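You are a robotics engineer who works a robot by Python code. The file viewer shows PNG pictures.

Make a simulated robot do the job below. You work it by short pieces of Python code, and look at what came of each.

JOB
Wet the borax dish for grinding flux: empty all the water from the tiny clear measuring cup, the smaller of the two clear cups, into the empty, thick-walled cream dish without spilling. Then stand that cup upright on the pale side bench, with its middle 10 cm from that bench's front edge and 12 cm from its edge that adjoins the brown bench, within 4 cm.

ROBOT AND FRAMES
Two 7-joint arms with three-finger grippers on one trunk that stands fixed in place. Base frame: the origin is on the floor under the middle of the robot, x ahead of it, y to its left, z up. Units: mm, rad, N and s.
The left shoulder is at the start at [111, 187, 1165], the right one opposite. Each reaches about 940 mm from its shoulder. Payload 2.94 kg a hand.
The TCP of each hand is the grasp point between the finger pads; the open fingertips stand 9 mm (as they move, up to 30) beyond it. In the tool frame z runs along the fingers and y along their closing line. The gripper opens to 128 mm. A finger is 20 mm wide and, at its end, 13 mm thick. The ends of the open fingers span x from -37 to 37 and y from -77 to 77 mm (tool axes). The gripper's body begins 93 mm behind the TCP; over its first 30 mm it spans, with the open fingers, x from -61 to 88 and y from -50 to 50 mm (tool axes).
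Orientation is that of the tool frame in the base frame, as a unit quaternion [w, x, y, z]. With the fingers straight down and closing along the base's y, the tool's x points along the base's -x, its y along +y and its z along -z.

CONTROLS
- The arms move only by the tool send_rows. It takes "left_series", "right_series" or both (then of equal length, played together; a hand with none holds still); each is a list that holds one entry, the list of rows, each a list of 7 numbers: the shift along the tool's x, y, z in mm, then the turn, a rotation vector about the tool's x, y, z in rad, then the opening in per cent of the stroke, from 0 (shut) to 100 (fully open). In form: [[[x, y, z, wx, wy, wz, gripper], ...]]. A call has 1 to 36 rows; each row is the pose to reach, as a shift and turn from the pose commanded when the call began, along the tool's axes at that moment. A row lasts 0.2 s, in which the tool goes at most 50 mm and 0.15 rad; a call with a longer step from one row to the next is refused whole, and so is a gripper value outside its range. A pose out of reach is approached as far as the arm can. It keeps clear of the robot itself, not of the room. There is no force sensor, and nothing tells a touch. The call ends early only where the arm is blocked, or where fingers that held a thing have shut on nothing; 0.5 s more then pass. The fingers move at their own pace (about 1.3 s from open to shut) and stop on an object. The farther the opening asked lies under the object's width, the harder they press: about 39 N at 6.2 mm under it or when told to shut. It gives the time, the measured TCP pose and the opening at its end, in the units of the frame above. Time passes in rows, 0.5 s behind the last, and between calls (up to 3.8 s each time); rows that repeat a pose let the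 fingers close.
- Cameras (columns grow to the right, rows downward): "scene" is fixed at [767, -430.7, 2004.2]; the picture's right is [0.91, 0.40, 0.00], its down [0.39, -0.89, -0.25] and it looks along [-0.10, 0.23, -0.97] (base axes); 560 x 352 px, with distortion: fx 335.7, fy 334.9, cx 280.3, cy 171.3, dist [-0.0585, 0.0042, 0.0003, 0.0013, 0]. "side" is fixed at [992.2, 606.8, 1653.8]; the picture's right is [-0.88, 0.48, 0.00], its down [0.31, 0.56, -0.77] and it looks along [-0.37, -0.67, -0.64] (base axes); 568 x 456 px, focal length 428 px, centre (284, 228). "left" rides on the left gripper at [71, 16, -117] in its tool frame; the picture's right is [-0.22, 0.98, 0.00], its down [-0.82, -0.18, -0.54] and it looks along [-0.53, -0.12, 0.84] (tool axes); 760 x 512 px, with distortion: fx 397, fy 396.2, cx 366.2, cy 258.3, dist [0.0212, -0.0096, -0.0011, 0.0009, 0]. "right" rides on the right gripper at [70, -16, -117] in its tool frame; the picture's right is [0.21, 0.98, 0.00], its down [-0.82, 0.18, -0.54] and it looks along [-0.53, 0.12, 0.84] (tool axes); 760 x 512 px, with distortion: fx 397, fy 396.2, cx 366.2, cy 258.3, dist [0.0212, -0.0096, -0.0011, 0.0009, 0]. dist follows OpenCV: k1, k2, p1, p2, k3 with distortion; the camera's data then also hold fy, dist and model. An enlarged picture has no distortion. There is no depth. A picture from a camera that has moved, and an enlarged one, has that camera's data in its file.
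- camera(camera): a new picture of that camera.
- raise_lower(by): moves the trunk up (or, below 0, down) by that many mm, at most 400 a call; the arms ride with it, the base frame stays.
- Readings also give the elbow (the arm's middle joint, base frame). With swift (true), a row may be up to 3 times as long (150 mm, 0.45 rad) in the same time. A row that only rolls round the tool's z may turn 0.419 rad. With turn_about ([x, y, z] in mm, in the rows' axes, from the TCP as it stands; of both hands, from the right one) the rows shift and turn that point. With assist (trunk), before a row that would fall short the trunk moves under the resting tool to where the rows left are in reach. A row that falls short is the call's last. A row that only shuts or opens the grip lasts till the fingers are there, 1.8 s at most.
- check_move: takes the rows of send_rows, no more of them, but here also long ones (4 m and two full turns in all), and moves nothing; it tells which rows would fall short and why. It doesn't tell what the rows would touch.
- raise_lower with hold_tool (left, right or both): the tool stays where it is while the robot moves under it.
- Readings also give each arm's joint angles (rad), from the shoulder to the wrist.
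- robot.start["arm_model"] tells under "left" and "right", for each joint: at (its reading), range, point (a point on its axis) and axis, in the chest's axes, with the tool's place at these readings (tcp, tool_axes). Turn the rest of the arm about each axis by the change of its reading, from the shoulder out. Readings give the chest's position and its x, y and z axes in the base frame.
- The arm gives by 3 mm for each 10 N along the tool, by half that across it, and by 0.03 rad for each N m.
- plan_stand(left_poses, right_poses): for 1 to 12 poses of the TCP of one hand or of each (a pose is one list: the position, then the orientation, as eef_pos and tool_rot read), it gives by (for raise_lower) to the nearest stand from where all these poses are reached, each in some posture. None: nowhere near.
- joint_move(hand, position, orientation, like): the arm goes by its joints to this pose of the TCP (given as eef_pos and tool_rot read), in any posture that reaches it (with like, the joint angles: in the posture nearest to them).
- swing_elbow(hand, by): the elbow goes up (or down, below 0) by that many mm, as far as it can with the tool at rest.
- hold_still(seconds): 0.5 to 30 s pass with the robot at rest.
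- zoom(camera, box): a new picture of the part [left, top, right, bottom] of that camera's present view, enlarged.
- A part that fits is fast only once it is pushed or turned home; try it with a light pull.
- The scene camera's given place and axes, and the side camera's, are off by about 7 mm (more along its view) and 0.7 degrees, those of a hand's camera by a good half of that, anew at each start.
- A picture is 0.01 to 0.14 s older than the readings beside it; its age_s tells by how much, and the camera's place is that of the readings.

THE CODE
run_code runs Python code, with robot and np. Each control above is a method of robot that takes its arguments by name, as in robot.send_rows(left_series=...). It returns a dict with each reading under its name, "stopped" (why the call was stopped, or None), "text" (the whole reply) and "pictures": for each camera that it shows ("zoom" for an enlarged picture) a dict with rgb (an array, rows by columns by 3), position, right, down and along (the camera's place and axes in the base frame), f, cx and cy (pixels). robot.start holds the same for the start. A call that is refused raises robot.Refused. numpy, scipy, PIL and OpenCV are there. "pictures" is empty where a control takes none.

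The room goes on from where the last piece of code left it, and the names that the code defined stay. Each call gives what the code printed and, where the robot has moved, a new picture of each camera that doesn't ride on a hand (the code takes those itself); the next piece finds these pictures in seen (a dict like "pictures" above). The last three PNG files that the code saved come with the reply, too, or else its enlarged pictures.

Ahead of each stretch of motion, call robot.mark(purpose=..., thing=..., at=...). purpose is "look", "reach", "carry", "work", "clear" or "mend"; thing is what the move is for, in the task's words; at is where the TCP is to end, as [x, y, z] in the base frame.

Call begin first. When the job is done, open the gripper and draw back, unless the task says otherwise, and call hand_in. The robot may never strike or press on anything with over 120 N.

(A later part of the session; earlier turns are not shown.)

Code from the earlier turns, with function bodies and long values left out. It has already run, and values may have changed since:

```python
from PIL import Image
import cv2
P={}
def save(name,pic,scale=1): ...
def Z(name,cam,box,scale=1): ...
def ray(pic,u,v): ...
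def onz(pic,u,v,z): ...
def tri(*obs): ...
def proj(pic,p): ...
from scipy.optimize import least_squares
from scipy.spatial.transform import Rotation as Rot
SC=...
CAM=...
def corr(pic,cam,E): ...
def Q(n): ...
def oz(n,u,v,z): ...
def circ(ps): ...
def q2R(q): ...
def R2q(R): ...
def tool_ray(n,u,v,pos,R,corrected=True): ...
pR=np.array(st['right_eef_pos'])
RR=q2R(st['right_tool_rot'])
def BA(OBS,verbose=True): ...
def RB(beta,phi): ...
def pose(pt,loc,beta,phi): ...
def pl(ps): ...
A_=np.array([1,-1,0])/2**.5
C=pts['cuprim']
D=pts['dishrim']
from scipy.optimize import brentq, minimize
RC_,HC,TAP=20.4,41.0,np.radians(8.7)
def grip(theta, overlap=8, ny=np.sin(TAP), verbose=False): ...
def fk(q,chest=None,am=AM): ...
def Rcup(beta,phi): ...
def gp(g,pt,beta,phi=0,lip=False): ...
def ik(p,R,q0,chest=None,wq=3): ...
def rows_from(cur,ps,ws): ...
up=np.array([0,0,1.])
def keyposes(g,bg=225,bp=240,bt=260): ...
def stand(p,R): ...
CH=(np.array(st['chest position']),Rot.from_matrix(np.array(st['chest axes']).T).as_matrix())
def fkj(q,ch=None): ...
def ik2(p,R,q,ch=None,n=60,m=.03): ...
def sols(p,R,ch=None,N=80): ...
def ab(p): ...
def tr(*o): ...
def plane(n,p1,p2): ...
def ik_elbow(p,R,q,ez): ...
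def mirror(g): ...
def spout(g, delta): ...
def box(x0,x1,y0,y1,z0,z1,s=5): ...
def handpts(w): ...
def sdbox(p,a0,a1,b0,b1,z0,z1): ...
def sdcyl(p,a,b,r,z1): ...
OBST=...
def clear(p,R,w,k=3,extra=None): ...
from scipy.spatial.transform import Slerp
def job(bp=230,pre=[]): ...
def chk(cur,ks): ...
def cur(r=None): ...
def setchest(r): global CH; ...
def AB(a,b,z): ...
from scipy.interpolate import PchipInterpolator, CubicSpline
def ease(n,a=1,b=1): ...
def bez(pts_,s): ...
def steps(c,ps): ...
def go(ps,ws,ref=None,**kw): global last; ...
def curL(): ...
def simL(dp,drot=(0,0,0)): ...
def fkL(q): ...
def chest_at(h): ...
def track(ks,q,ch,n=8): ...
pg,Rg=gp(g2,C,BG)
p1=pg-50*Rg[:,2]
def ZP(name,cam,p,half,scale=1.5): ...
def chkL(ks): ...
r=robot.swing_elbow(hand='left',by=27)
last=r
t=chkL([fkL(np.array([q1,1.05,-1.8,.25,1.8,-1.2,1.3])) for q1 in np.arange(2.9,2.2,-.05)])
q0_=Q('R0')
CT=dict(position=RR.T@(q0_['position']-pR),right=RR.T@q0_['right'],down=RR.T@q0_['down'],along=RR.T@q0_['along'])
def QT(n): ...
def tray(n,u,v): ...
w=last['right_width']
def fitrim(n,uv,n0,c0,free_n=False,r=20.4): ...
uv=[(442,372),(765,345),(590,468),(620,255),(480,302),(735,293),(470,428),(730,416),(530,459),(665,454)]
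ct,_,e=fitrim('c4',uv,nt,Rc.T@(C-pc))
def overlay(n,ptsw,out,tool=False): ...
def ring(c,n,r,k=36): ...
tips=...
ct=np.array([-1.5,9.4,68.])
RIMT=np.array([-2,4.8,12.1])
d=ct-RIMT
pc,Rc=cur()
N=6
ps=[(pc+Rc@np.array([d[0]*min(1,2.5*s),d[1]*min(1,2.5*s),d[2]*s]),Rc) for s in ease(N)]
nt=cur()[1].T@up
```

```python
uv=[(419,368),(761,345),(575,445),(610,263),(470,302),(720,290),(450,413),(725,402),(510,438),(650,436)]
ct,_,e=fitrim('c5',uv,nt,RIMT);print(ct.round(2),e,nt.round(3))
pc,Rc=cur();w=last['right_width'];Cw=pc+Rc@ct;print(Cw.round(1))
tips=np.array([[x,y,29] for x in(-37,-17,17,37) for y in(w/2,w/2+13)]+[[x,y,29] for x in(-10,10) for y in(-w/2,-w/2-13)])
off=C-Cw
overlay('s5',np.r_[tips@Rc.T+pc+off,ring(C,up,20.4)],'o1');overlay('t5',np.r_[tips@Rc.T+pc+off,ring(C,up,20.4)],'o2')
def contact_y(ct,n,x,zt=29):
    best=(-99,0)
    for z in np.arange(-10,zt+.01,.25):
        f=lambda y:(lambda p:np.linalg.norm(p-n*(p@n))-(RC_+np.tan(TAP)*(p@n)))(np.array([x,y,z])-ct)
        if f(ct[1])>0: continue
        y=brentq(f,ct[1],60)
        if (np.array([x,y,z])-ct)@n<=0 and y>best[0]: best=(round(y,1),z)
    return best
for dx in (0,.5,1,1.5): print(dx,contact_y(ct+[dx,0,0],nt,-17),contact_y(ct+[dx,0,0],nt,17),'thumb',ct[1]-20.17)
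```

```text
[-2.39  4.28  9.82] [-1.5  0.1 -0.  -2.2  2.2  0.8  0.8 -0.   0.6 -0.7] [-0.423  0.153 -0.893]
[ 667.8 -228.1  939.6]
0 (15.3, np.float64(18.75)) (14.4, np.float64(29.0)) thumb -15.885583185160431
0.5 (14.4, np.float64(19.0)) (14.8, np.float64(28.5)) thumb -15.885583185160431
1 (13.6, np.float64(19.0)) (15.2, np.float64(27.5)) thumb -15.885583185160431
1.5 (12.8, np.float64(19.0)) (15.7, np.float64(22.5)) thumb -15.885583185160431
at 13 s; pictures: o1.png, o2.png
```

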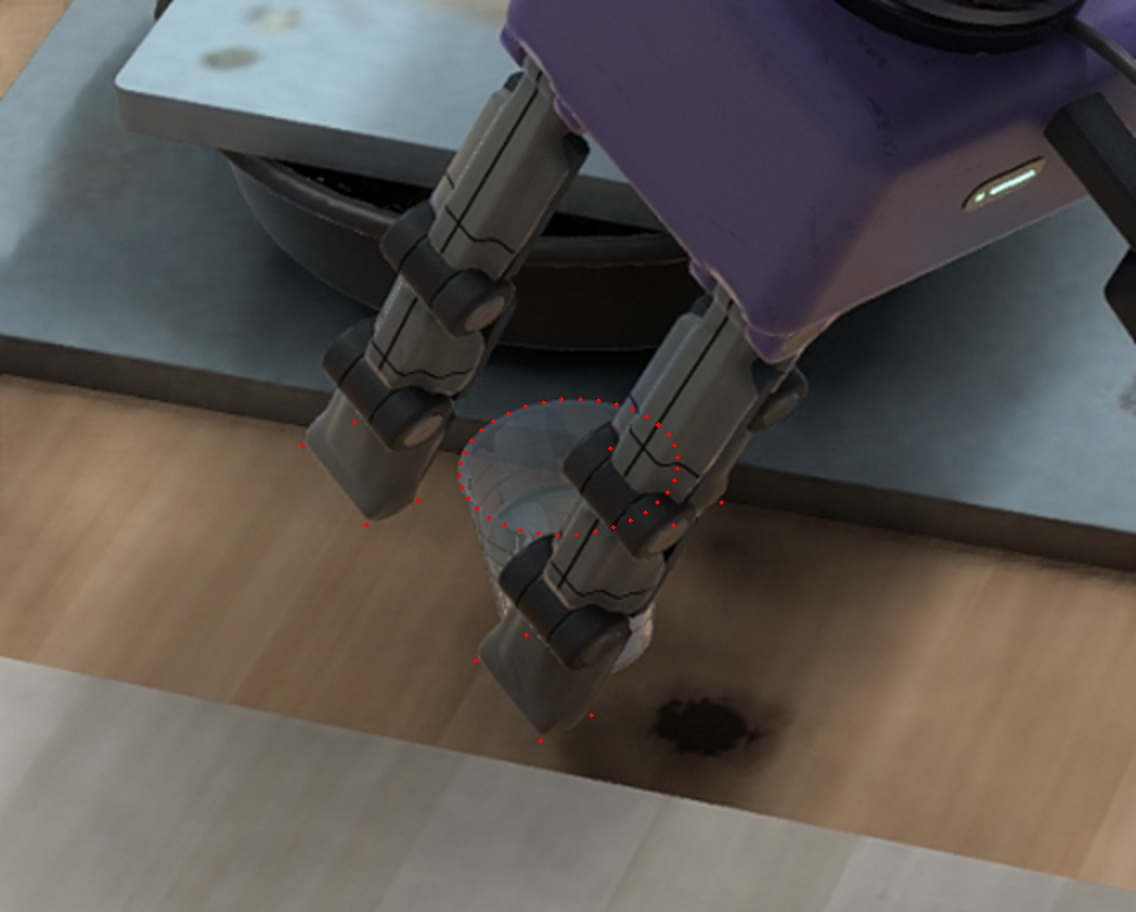

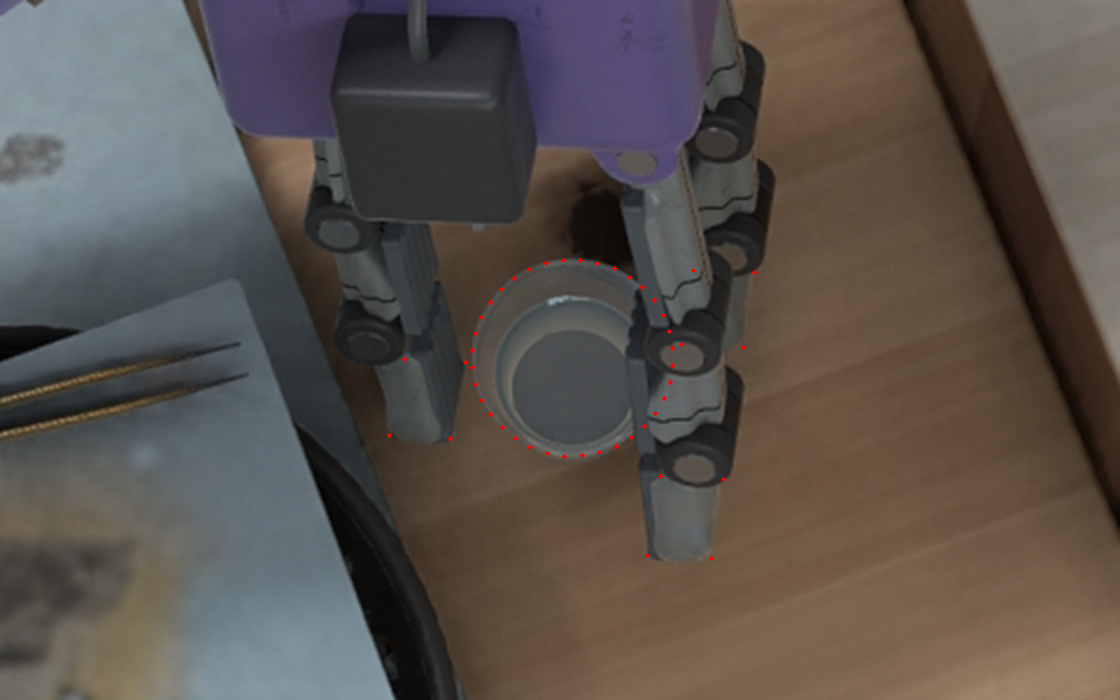

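```python
pc,Rc=cur();p=pc+Rc@[-.3,-.5,0];WG=27.0
go([(p,Rc)]*3,[37,32,WG])
ZP('c6','right',C,190);ZP('s6','side',C,40,2);ZP('t6','scene',C,35,2)
overlay('c6',np.r_[ring(ct+[.3,.5,0],nt,20.4),ring(ct+[.3,.5,0]-41*nt,nt,14)],'c6',True)
```

```text
clock: 14.5
right_eef_pos: [660.5, -224.0, 946.7]
right_tool_rot: [0.222, 0.572, 0.787, -0.064]
right_width: 28.7
right_joint angles: [1.19, 0.792, -0.808, 1.538, 0.667, -1.737, 2.037]
right_elbow: [347.8, -368.3, 1145.0]
right joints allow a turn about the tool's z of: [2.094, -3.665]
trunk travel left (down, up): [-494.0, 53.0]
chest position: [24.6, -0.8, 1291.4]
err [ 0.4  0.4 -0.1] [0. 0. 0.]
at 15 s; pictures: scene, side, s6.png, t6.png, c6.png
```

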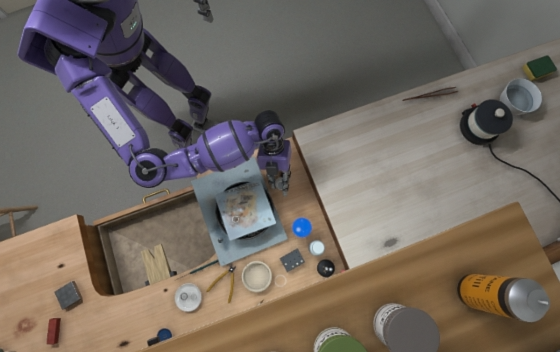

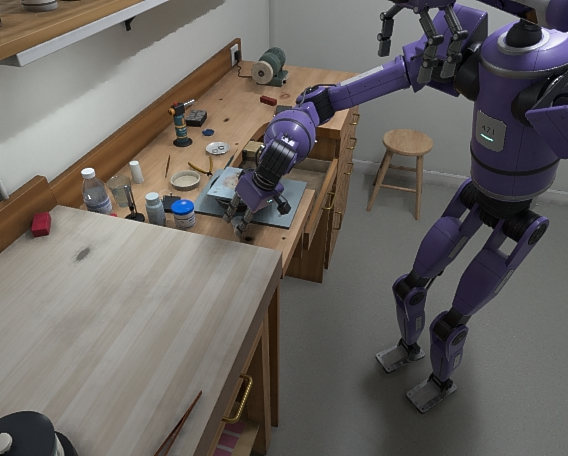

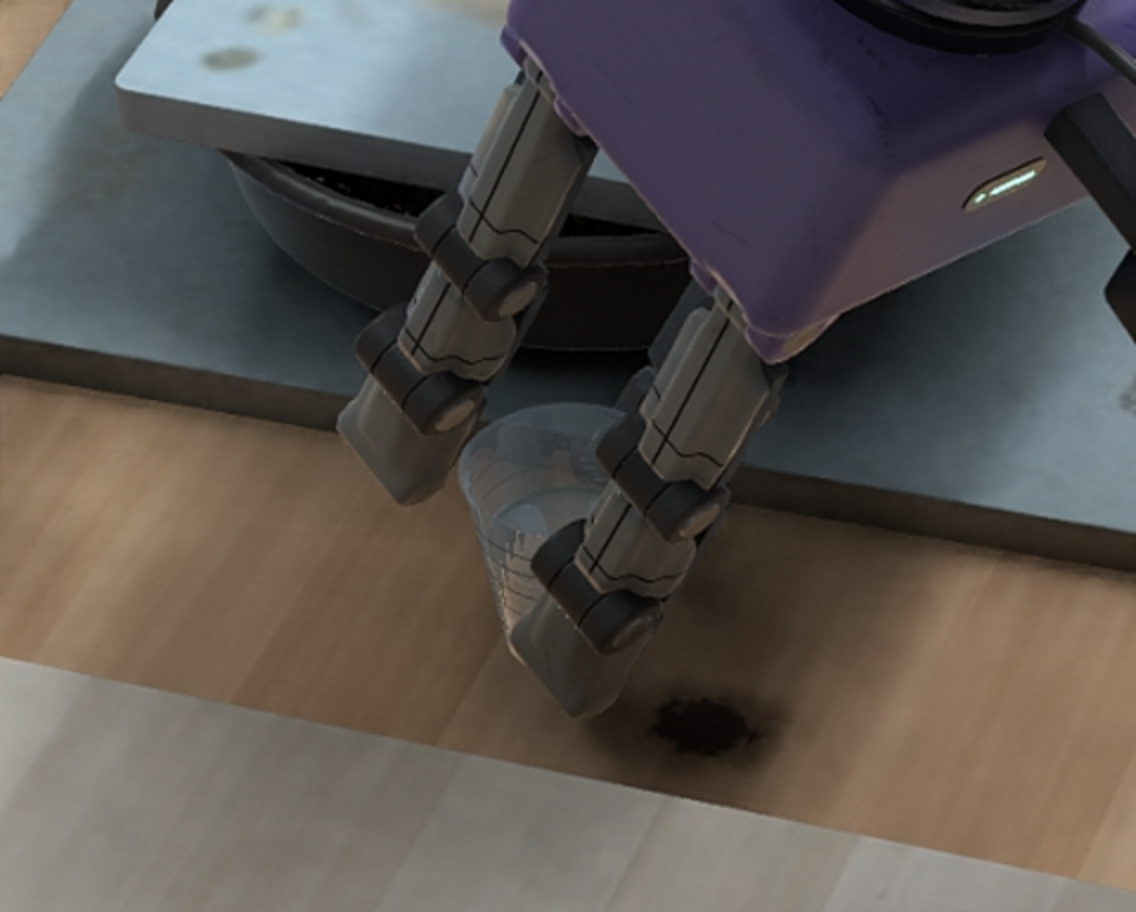

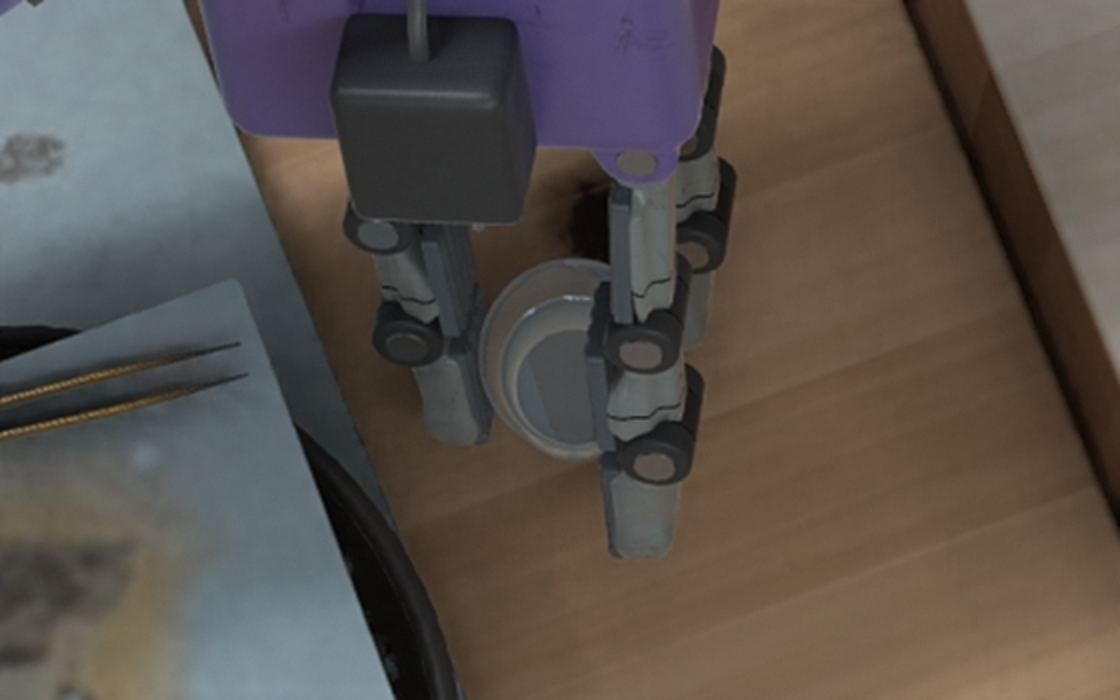

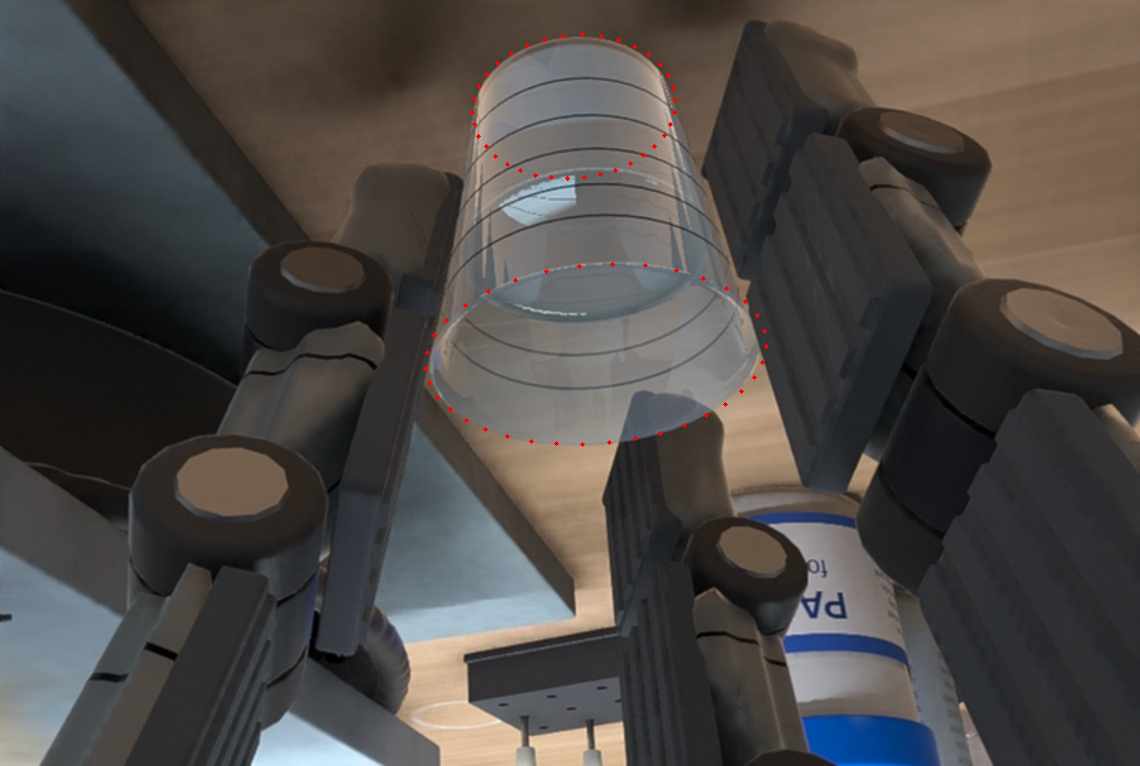

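```python
pc,Rc=cur();pgrasp,Rgrasp=pc.copy(),Rc.copy()
n=Rc.T@up;ey=np.array([0,1.,0])-n*n[1];ey/=np.linalg.norm(ey)
g2=dict(n=n,M=np.stack([np.cross(ey,n),ey,n],1),rim=np.array([-2.1,4.8,9.8]),w=28.7);gs=spout(g2,72)
robot.mark(purpose='carry',thing='tiny clear measuring cup',at=[float(v) for v in gp(gs,D+55*up,225,30,True)[0]])
go([(pc+up*25*s,Rc) for s in ease(4)],[WG]*4);print(last['left_joint angles'])
def look(tag,half=190,hs=45):
    pc,Rc=cur();c=pc+Rc@g2['rim']
    ZP('s'+tag,'side',c,hs,2);ZP('t'+tag,'scene',c,hs,2);ZP('c'+tag,'right',c,half)
    overlay('c'+tag,np.r_[ring(g2['rim'],g2['n'],20.4,18),ring(g2['rim']-41*g2['n'],g2['n'],14,18)],'c'+tag,True)
look('7')
```

```text
clock: 15.8
right_eef_pos: [659.9, -224.4, 972.3]
right_tool_rot: [0.222, 0.572, 0.787, -0.064]
right_width: 28.7
right_joint angles: [1.218, 0.813, -0.801, 1.562, 0.7, -1.773, 2.037]
right_elbow: [352.2, -373.5, 1156.3]
right joints allow a turn about the tool's z of: [2.094, -3.491]
trunk travel left (down, up): [-494.0, 53.0]
chest position: [23.8, 0.4, 1291.9]
err [-0.6 -0.4  0.6] [0. 0. 0.]
[2.84, 1.045, -1.834, 1.758, 2.456, -1.588, 1.136]
at 16 s; pictures: scene, side, s7.png, t7.png, c7.png
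```

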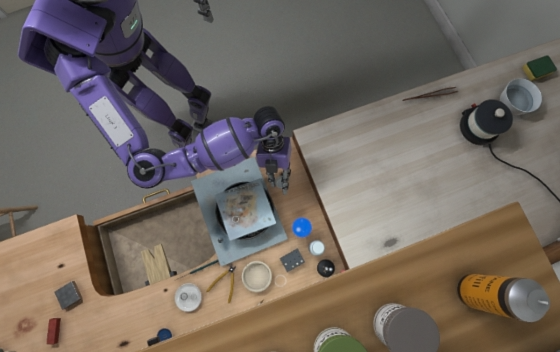

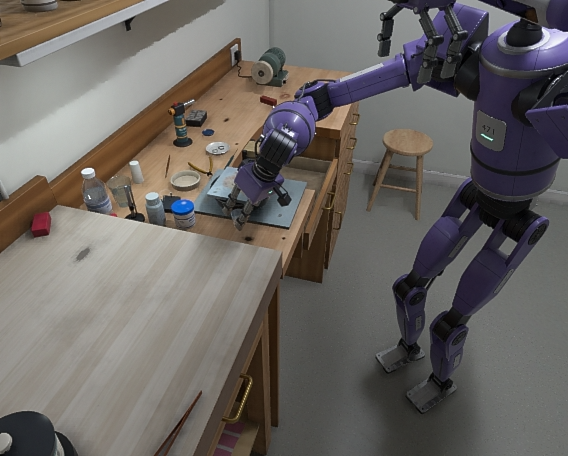

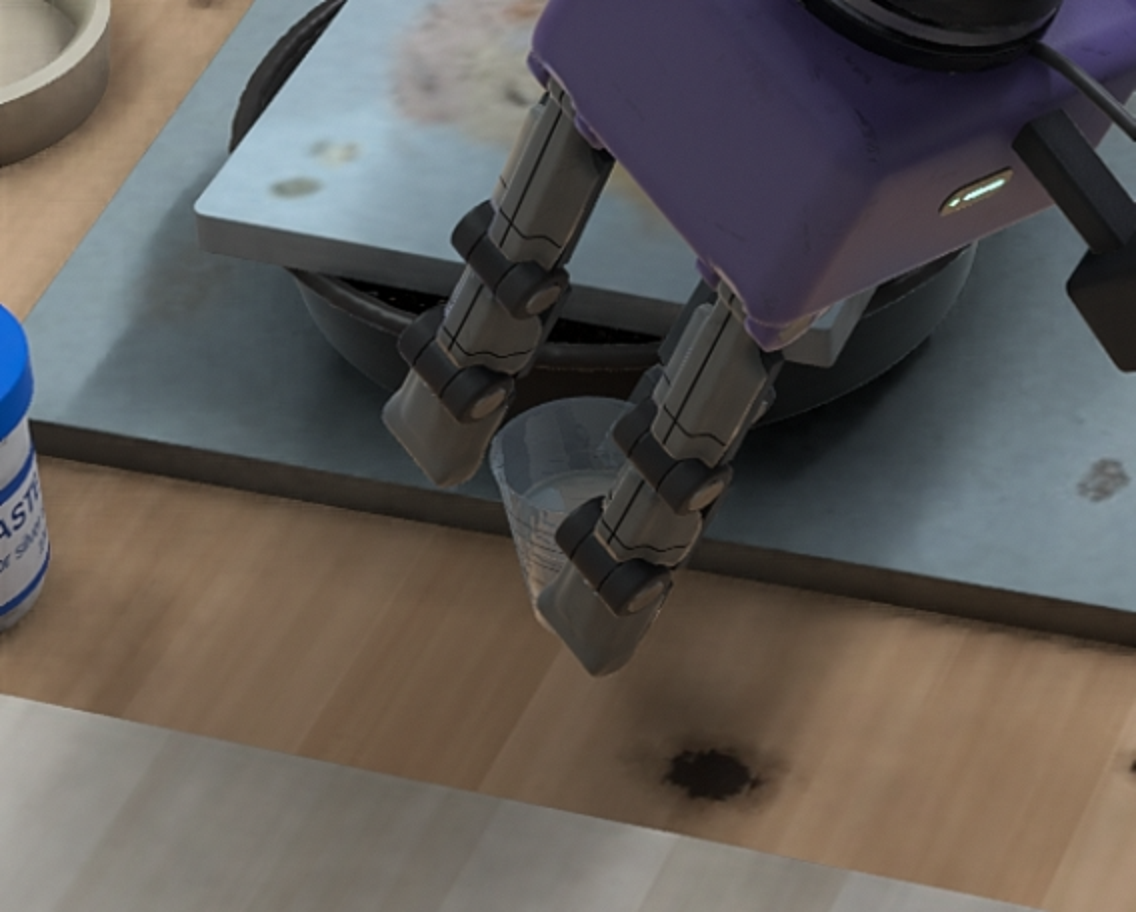

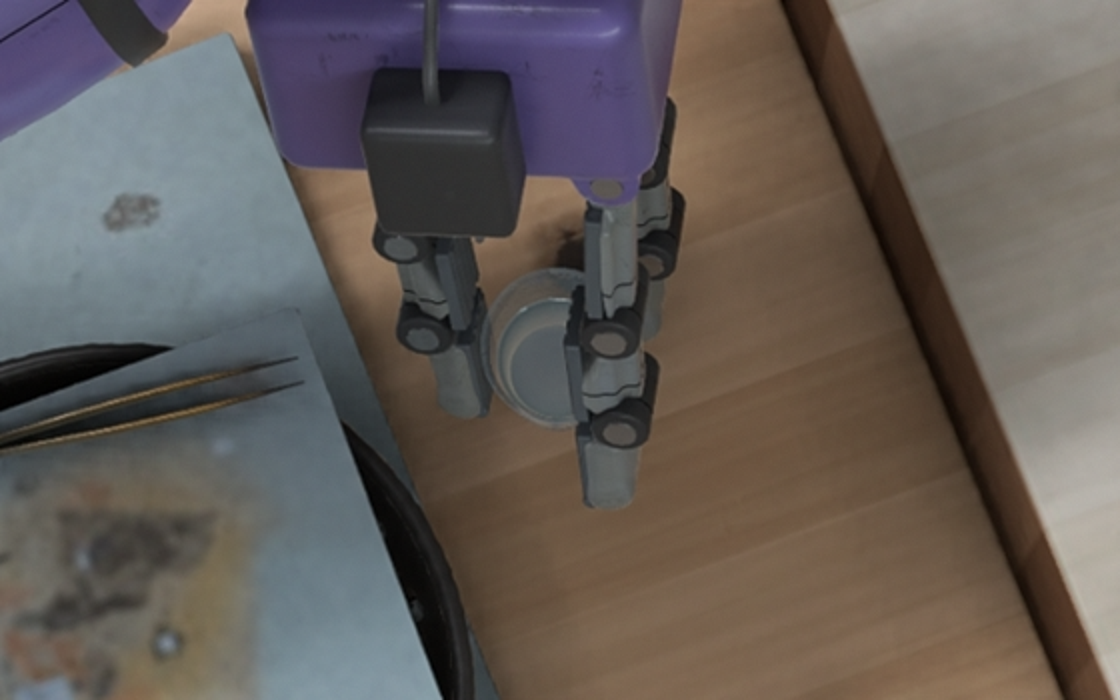

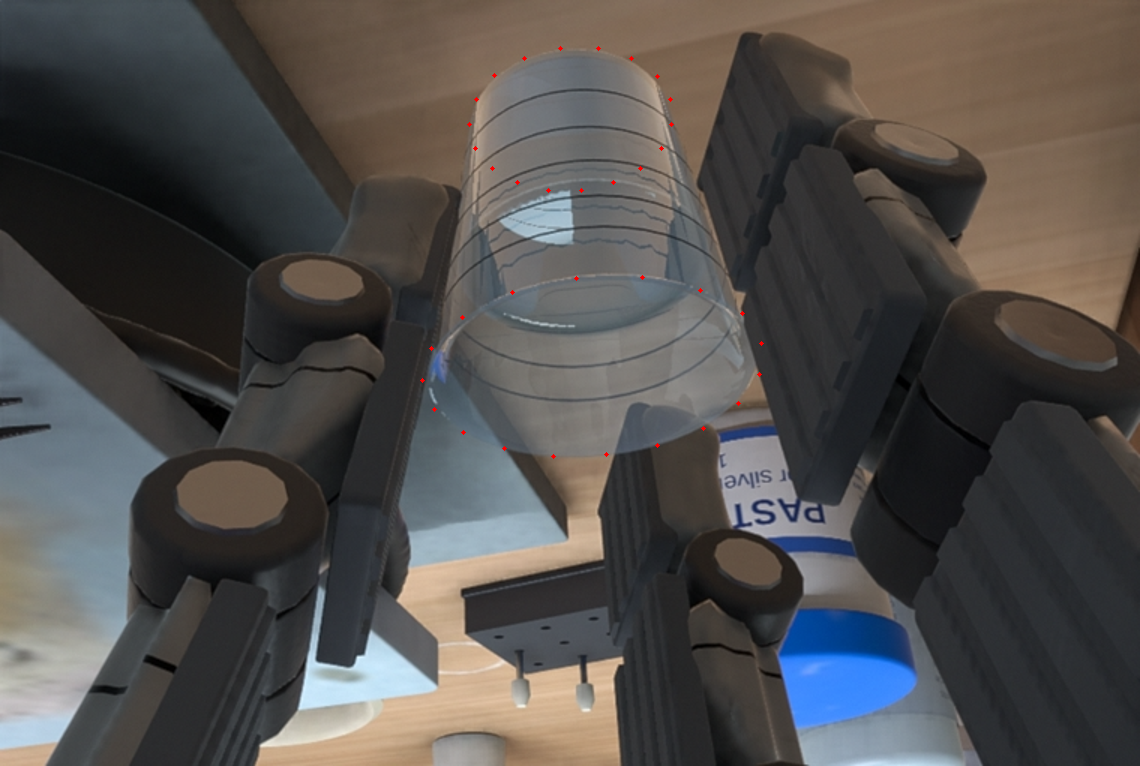

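```python
def cuppts(g): return np.concatenate([ring(g['rim']-h*g['n'],g['n'],20.4-h*.153,16) for h in (0,14,28,41)])
def carry_path(N=24,bp=218):
    pc,Rc=cur();c0=pc+Rc@gs['rim'];b0=np.degrees(np.arctan2(*(Rc@gs['M'][:,1])[[1,0]]))%360
    pe,Re=pourpose(26,bp);c1=pe+Re@gs['rim']
    ctrl=[c0,c0+85*up+5*A_,AB(215,-135,1050),AB(340,-235,1045),c1+[-10,12,55],c1]
    dense=np.array([bez(ctrl,s) for s in np.linspace(0,1,200)]);L=np.r_[0,np.cumsum(np.linalg.norm(np.diff(dense,axis=0),axis=1))]
    out=[]
    for s in ease(N):
        c=np.array([np.interp(s*L[-1],L,dense[:,k]) for k in range(3)])
        b=PchipInterpolator([0,.4,.7,1],[b0,b0-3,255,BETA(26,bp)])(s);phi=PchipInterpolator([0,.6,.8,1],[0,0,9,26])(s)
        out.append(gp(gs,c,float(b),float(phi)))
    return out
HL=PchipInterpolator([26,40,60,80,92,106],[46,38,27,23,28,45])
def BETA(phi,bp): return bp+float(np.interp(phi,[26,106],[12,-2]))
DD=D.copy()
def pourpose(phi,bp=218):
    b=BETA(phi,bp);e=np.array([np.cos(np.radians(b)),np.sin(np.radians(b)),0])
    return gp(gs,DD+float(HL(phi))*up-e*np.interp(phi,[26,80],[2,7]),b,phi,True)
def forearm_clear(js):
    c=np.array([js[3]+t*(js[5]-js[3]) for t in np.linspace(0,1,12)]);x=ab(c)
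    return sorted([(round(float(f(x).min())-70),n) for n,f in OBST.items()])[0]
cp=carry_path();pp_=[pourpose(f) for f in (35,45,55,65,75,85,92,99,106)]
print(steps(cur(),cp))
tk=track(cp+pp_,np.array(last['right_joint angles']),CH,3)
for (p,R),(q,e,js) in zip(cp+pp_,tk): print(ab(p+R@gs['rim']).round(),q.round(2),round(np.linalg.norm(js[5]-js[1])),clear(p,R,29,2,cuppts(gs)),forearm_clear(js))
print(chk(cur(),cp+pp_))
```

```text
(np.float64(21.810141315248696), 0.08987174548178381)
[152. -98. 967.] [ 1.22  0.82 -0.8   1.56  0.7  -1.77  2.03] 541 [(19.1, 'pan'), (23.8, 'board')] (142, 'tweez')
[153. -98. 972.] [ 1.23  0.82 -0.79  1.57  0.71 -1.78  2.03] 540 [(18.8, 'pan'), (25.5, 'board')] (144, 'tweez')
[154. -99. 980.] [ 1.23  0.83 -0.79  1.57  0.72 -1.79  2.03] 539 [(19.7, 'pan'), (26.3, 'board')] (149, 'tweez')
[ 156. -100.  991.] [ 1.25  0.83 -0.78  1.58  0.73 -1.81  2.02] 538 [(24.5, 'pan'), (25.8, 'board')] (155, 'tweez')
[ 161. -103. 1003.] [ 1.26  0.85 -0.77  1.58  0.74 -1.82  2.01] 537 [(28.9, 'board'), (31.7, 'pan')] (162, 'tweez')
[ 170. -108. 1015.] [ 1.27  0.87 -0.75  1.58  0.76 -1.83  1.99] 538 [(31.4, 'pan'), (33.6, 'board')] (169, 'tweez')
[ 182. -116. 1024.] [ 1.27  0.89 -0.74  1.57  0.77 -1.83  1.97] 539 [(33.6, 'board'), (33.6, 'pan')] (175, 'tweez')
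[ 197. -126. 1032.] [ 1.27  0.92 -0.73  1.56  0.78 -1.82  1.95] 542 [(31.3, 'board'), (37.7, 'pan')] (181, 'tweez')
[ 213. -138. 1036.] [ 1.27  0.95 -0.71  1.54  0.79 -1.8   1.92] 547 [(31.0, 'board'), (42.3, 'pan')] (185, 'tweez')
[ 230. -150. 1039.] [ 1.26  0.97 -0.7   1.51  0.8  -1.78  1.89] 552 [(33.1, 'board'), (45.1, 'pan')] (189, 'tweez')
[ 247. -162. 1040.] [ 1.26  0.99 -0.69  1.48  0.81 -1.76  1.87] 559 [(34.5, 'board'), (46.5, 'pan')] (192, 'tweez')
[ 265. -175. 1041.] [ 1.26  1.01 -0.69  1.44  0.81 -1.75  1.86] 568 [(34.6, 'board'), (46.6, 'pan')] (194, 'tweez')
[ 283. -188. 1040.] [ 1.26  1.01 -0.68  1.38  0.8  -1.74  1.86] 580 [(33.7, 'board'), (45.6, 'pan')] (195, 'tweez')
[ 301. -200. 1038.] [ 1.27  1.01 -0.68  1.31  0.8  -1.72  1.86] 593 [(37.5, 'board'), (44.5, 'pan')] (193, 'shelf')
[ 319. -212. 1034.] [ 1.27  1.02 -0.66  1.24  0.81 -1.7   1.86] 606 [(46.3, 'pan'), (46.6, 'board')] (172, 'shelf')
[ 335. -223. 1030.] [ 1.27  1.02 -0.63  1.16  0.83 -1.66  1.86] 619 [(51.6, 'pan'), (57.9, 'board')] (151, 'shelf')
[ 350. -232. 1024.] [ 1.27  1.02 -0.6   1.08  0.86 -1.63  1.86] 632 [(57.4, 'burs'), (59.2, 'pan')] (134, 'shelf')
[ 364. -240. 1017.] [ 1.27  1.01 -0.57  1.    0.87 -1.59  1.87] 644 [(53.1, 'dish'), (53.7, 'burs')] (122, 'shelf')
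[ 375. -246. 1008.] [ 1.26  1.   -0.54  0.93  0.89 -1.54  1.89] 653 [(43.9, 'dish'), (50.3, 'burs')] (115, 'shelf')
[ 384. -250.  998.] [ 1.25  0.99 -0.51  0.88  0.91 -1.5   1.91] 660 [(33.9, 'dish'), (46.1, 'burs')] (114, 'shelf')
[ 389. -251.  989.] [ 1.24  0.99 -0.49  0.84  0.92 -1.46  1.94] 664 [(24.5, 'dish'), (40.9, 'burs')] (117, 'shelf')
[ 392. -252.  981.] [ 1.23  0.98 -0.47  0.83  0.93 -1.43  1.96] 666 [(17.1, 'dish'), (36.3, 'burs')] (121, 'shelf')
[ 394. -252.  976.] [ 1.22  0.98 -0.45  0.82  0.94 -1.42  1.98] 667 [(12.3, 'dish'), (32.3, 'bench1')] (124, 'shelf')
[ 394. -252.  975.] [ 1.21  0.98 -0.45  0.82  0.94 -1.41  1.99] 667 [(10.6, 'dish'), (30.6, 'bench1')] (125, 'shelf')
[ 395. -253.  972.] [ 1.12  1.01 -0.35  0.88  1.04 -1.34  2.  ] 660 [(9.6, 'dish'), (29.6, 'bench1')] (131, 'shelf')
[ 395. -254.  969.] [ 1.01  1.03 -0.23  0.94  1.15 -1.24  2.  ] 653 [(9.2, 'dish'), (29.2, 'bench1')] (145, 'shelf')
[ 396. -256.  965.] [ 0.9   1.02 -0.12  0.97  1.25 -1.14  1.97] 648 [(9.4, 'dish'), (29.4, 'bench1')] (135, 'torch')
[ 396. -258.  964.] [ 0.8   0.99 -0.    1.    1.36 -1.04  1.91] 645 [(10.4, 'dish'), (30.4, 'bench1')] (113, 'torch')
[ 397. -261.  963.] [ 0.72  0.94  0.12  1.    1.48 -0.96  1.82] 644 [(7.6, 'dish'), (27.6, 'bench1')] (98, 'torch')
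[ 397. -264.  964.] [ 0.67  0.87  0.23  0.99  1.6  -0.91  1.69] 646 [(8.2, 'dish'), (28.2, 'bench1')] (92, 'saucer')
[ 397. -266.  968.] [ 0.65  0.81  0.32  0.97  1.69 -0.9   1.59] 648 [(12.2, 'dish'), (32.2, 'bench1')] (71, 'saucer')
[ 397. -269.  974.] [ 0.64  0.76  0.4   0.96  1.78 -0.9   1.5 ] 650 [(19.2, 'dish'), (26.7, 'pliers')] (52, 'saucer')
[ 396. -271.  984.] [ 0.64  0.7   0.48  0.94  1.86 -0.91  1.41] 653 [(22.3, 'pliers'), (26.5, 'mat')] (37, 'saucer')
every row is in reach
at 16 s; pictures: scene, side
```

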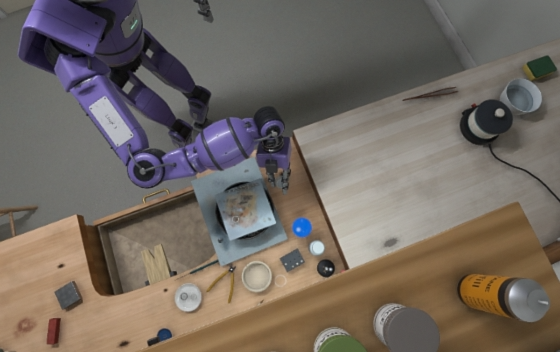

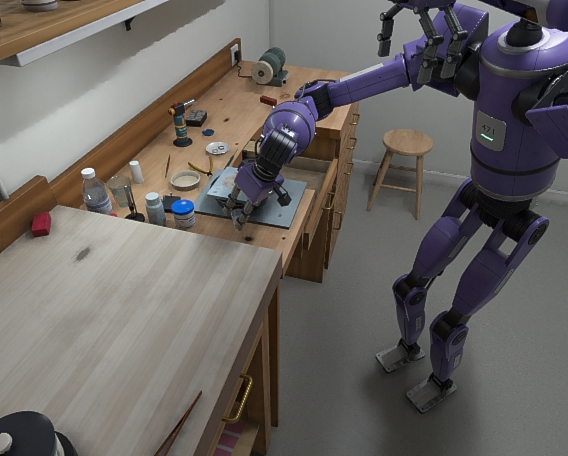

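```python
_B=PchipInterpolator([26,60,106],[22,8,-2])
def BETA(phi,bp): return bp+float(_B(phi))
HL=PchipInterpolator([26,40,60,80,92,106],[48,40,29,25,28,45])
cp=carry_path(22)
print(steps(cur(),cp),min(clear(p,R,29,1,cuppts(gs))[0] for p,R in cp))
assert 'every row' in chk(cur(),cp+[pourpose(f) for f in (35,45,55,65,75,85,92,99,106)])
robot.mark(purpose='carry',thing='tiny clear measuring cup',at=[float(v) for v in cp[-1][0]])
go(cp,[WG]*len(cp));print(last['left_joint angles'])
look('8',260,45)
```

```text
(np.float64(23.56216793875596), 0.08150428646453291) (12.6, 'dish')
clock: 20.6
right_eef_pos: [720.7, -501.4, 984.0]
right_tool_rot: [0.108, 0.799, 0.586, 0.082]
right_width: 28.7
right_joint angles: [1.192, 0.998, -0.431, 0.845, 0.995, -1.41, 1.805]
right_elbow: [327.1, -431.7, 1193.1]
right joints allow a turn about the tool's z of: [1.222, -4.887]
trunk travel left (down, up): [-494.0, 53.0]
chest position: [24.9, -0.4, 1290.5]
err [ 0.2  0.7 -0.7] [-0.02  0.19  0.02]
[2.843, 1.045, -1.833, 1.756, 2.456, -1.592, 1.138]
at 21 s; pictures: scene, side, s8.png, t8.png, c8.png
```

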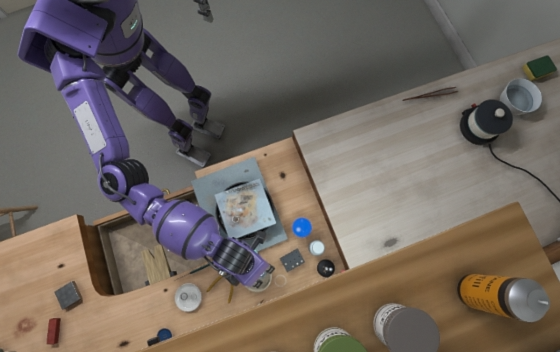

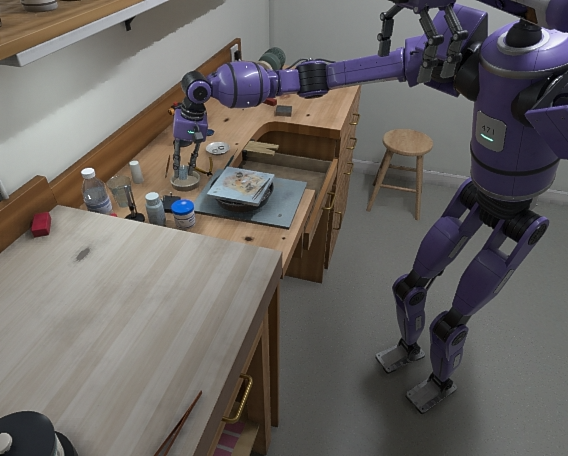

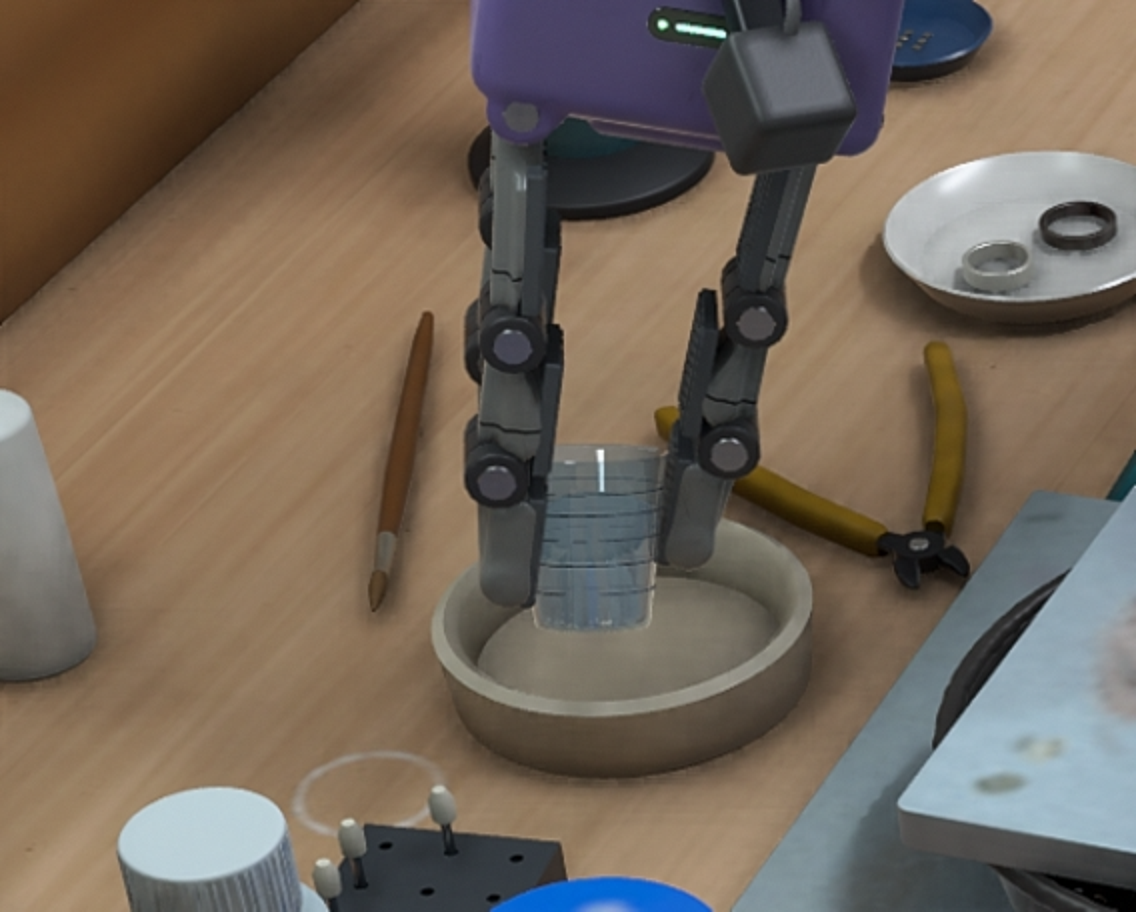

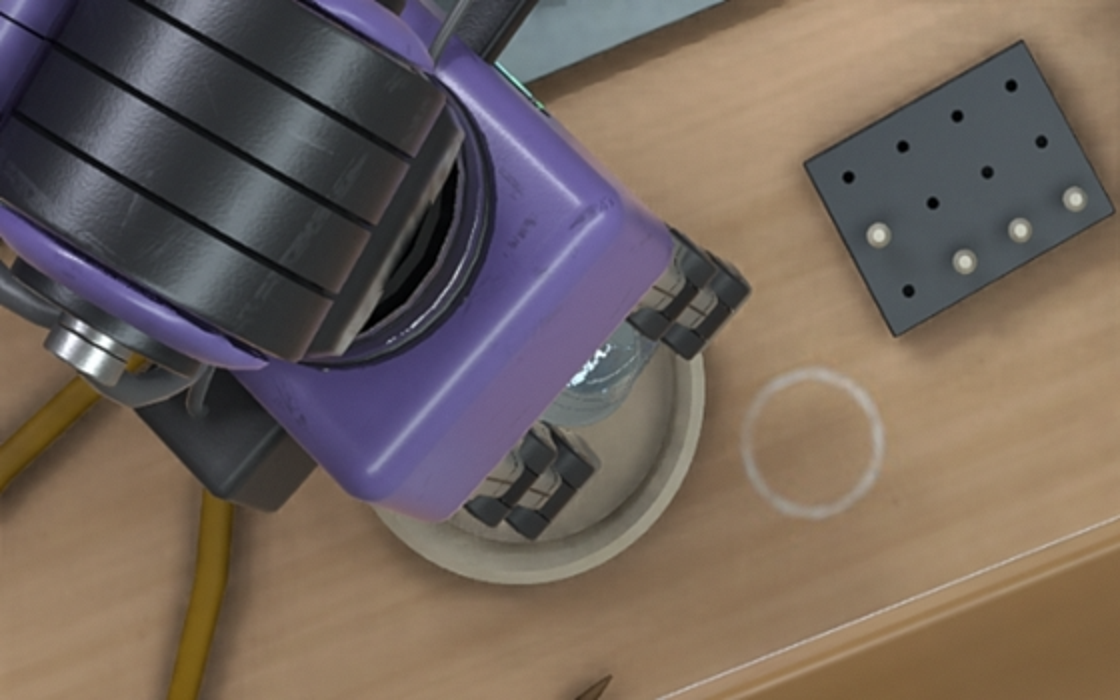

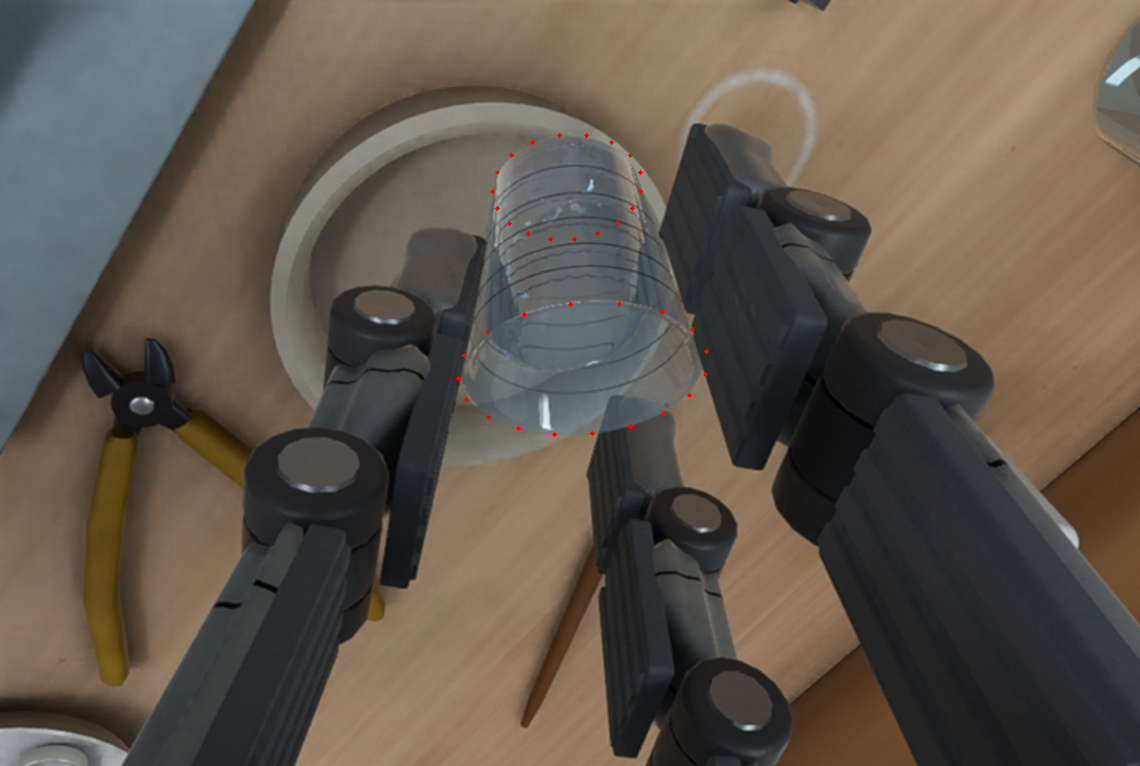

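```python
pc,Rc=cur();nw=Rc.T@up
uv=[(271,300),(290,215),(350,148),(420,113),(490,102),(560,111),(640,162),(285,365),(306,404),(460,464),(520,456)]
dt,_,e=fitrim('c8',uv,nw,Rc.T@(D-pc),r=46.5);Dw=pc+Rc@dt;print('dish by hand cam',Dw.round(1),e,'planned',D.round(1))
lip=pc+Rc@(gs['rim']+20.4*gs['M'][:,1]);print('lip',lip.round(1))
overlay('s8',np.r_[ring(pc+Rc@gs['rim'],Rc@gs['n'],20.4,16),ring(pc+Rc@(gs['rim']-41*gs['n']),Rc@gs['n'],14,16),ring(Dw,up,46.5)]+(D-Dw),'o1')
# water volume and the tilt at which it pours
g=np.stack(np.meshgrid(np.arange(-20,20.1,.5),np.arange(-20,20.1,.5),np.arange(1.25,41,.5)),-1).reshape(-1,3);g=g[np.hypot(g[:,0],g[:,1])<13.1+g[:,2]*(19.6-13.1)/41]
print('ml',(g[:,2]<25).sum()*.125e-3,[(f,round(((g[:,2]-41)*np.cos(np.radians(f))-(g[:,1]-19.6)*np.sin(np.radians(f))<0).sum()*.125e-3,1)) for f in range(30,90,5)])
```

```text
dish by hand cam [ 719.7 -523.7  918.4] [ 1.5 -2.1 -0.8  0.7  1.6  0.1 -1.1  1.5 -2.   1.2 -0.4] planned [ 716.7 -523.9  919.7]
lip [ 717.8 -521.4  966.9]
ml 17.425 [(30, np.float64(22.4)), (35, np.float64(20.2)), (40, np.float64(17.9)), (45, np.float64(15.5)), (50, np.float64(12.6)), (55, np.float64(9.7)), (60, np.float64(6.9)), (65, np.float64(4.6)), (70, np.float64(2.6)), (75, np.float64(1.0)), (80, np.float64(0.1)), (85, np.float64(0.0))]
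at 21 s; pictures: o1.png
```

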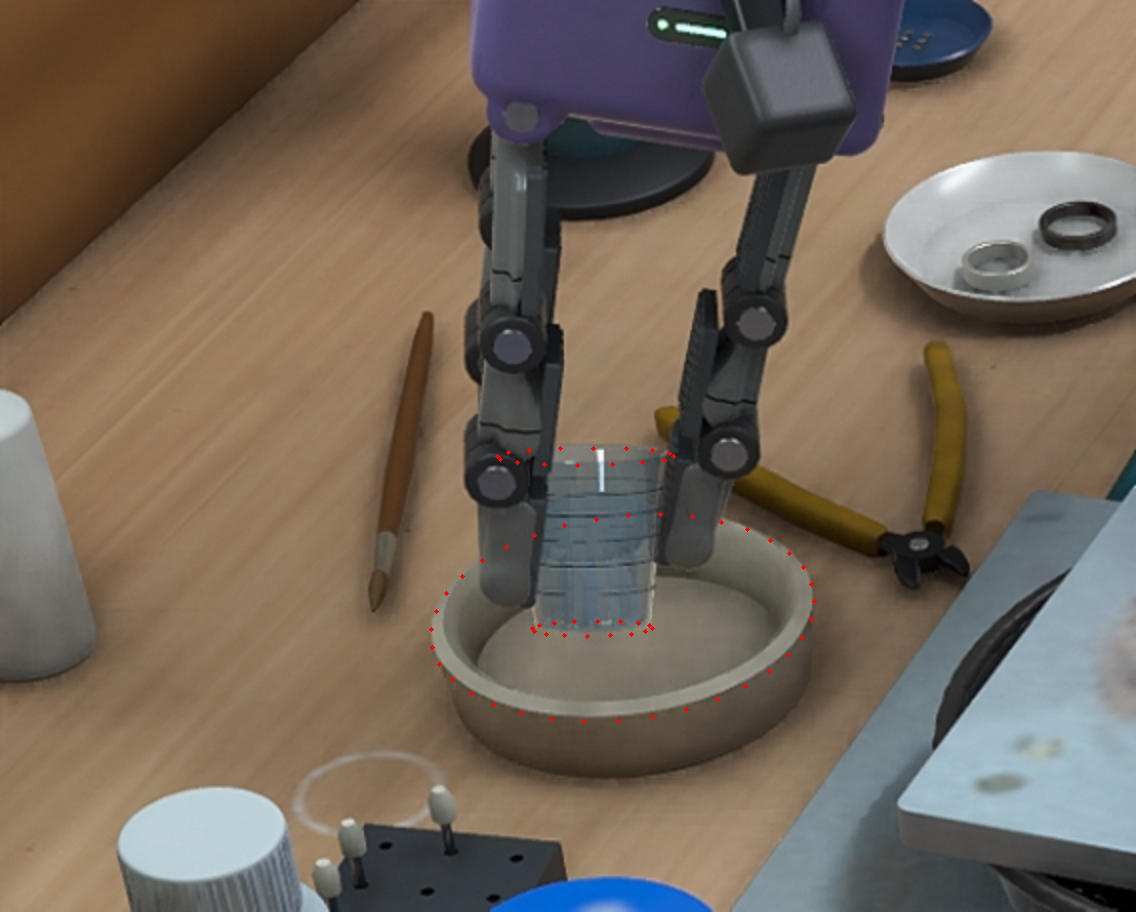

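```python
HL=PchipInterpolator([26,40,60,80,92,106],[48.5,40,29,25,28,45])
_S=PchipInterpolator([26,60,80,106],[-3,4,5,1])
def pourpose(phi,bp=218):
    b=BETA(phi,bp);e=np.array([np.cos(np.radians(b)),np.sin(np.radians(b)),0])
    return gp(gs,Dw+float(HL(phi))*up+e*float(_S(phi)),b,phi,True)
N=30;phis=PchipInterpolator([0,1,4,23,29,30],[26,28,39,83,102.5,104])(np.arange(1,N+1))
ps=[pourpose(float(f)) for f in phis]
tk=track(ps,np.array(last['right_joint angles']),CH,2)
print(steps(cur(),ps),[clear(p,R,29,2,cuppts(gs)) for p,R in ps[::4]+ps[-1:]],forearm_clear(tk[-1][2]),tk[-1][0].round(2))
assert 'every row' in chk(cur(),ps) and min(clear(p,R,29,1,cuppts(gs))[0][0] for p,R in ps)>6
robot.mark(purpose='work',thing='pour the water from the tiny cup into the cream dish',at=[float(v) for v in ps[-1][0]])
go(ps,[WG]*N);print(last['left_joint angles'])
look('9',260,45)
```

```text
(np.float64(3.3397625959506336), 0.07870273528347575) [[(11.5, 'dish'), (31.5, 'bench1')], [(10.0, 'dish'), (30.0, 'bench1')], [(9.8, 'dish'), (29.8, 'bench1')], [(11.7, 'dish'), (31.7, 'bench1')], [(9.9, 'dish'), (29.9, 'bench1')], [(8.0, 'dish'), (28.0, 'bench1')], [(10.0, 'dish'), (30.0, 'bench1')], [(22.6, 'pliers'), (22.7, 'dish')], [(21.9, 'pliers'), (25.3, 'dish')]] (40, 'saucer') [ 0.63  0.72  0.48  0.95  1.83 -0.91  1.43]
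clock: 27.4
right_eef_pos: [702.3, -526.9, 982.2]
right_tool_rot: [-0.033, 0.717, 0.231, 0.657]
right_width: 28.7
right_joint angles: [0.632, 0.721, 0.469, 0.935, 1.841, -0.915, 1.424]
right_elbow: [200.9, -427.5, 1039.7]
right joints allow a turn about the tool's z of: [1.571, -4.363]
trunk travel left (down, up): [-494.0, 53.0]
chest position: [23.8, 0.8, 1291.7]
err [-1.4 -0.8  0.3] [ 0.22 -0.06 -0.07]
[2.838, 1.045, -1.833, 1.758, 2.454, -1.588, 1.136]
at 27 s; pictures: scene, side, s9.png, t9.png, c9.png
```

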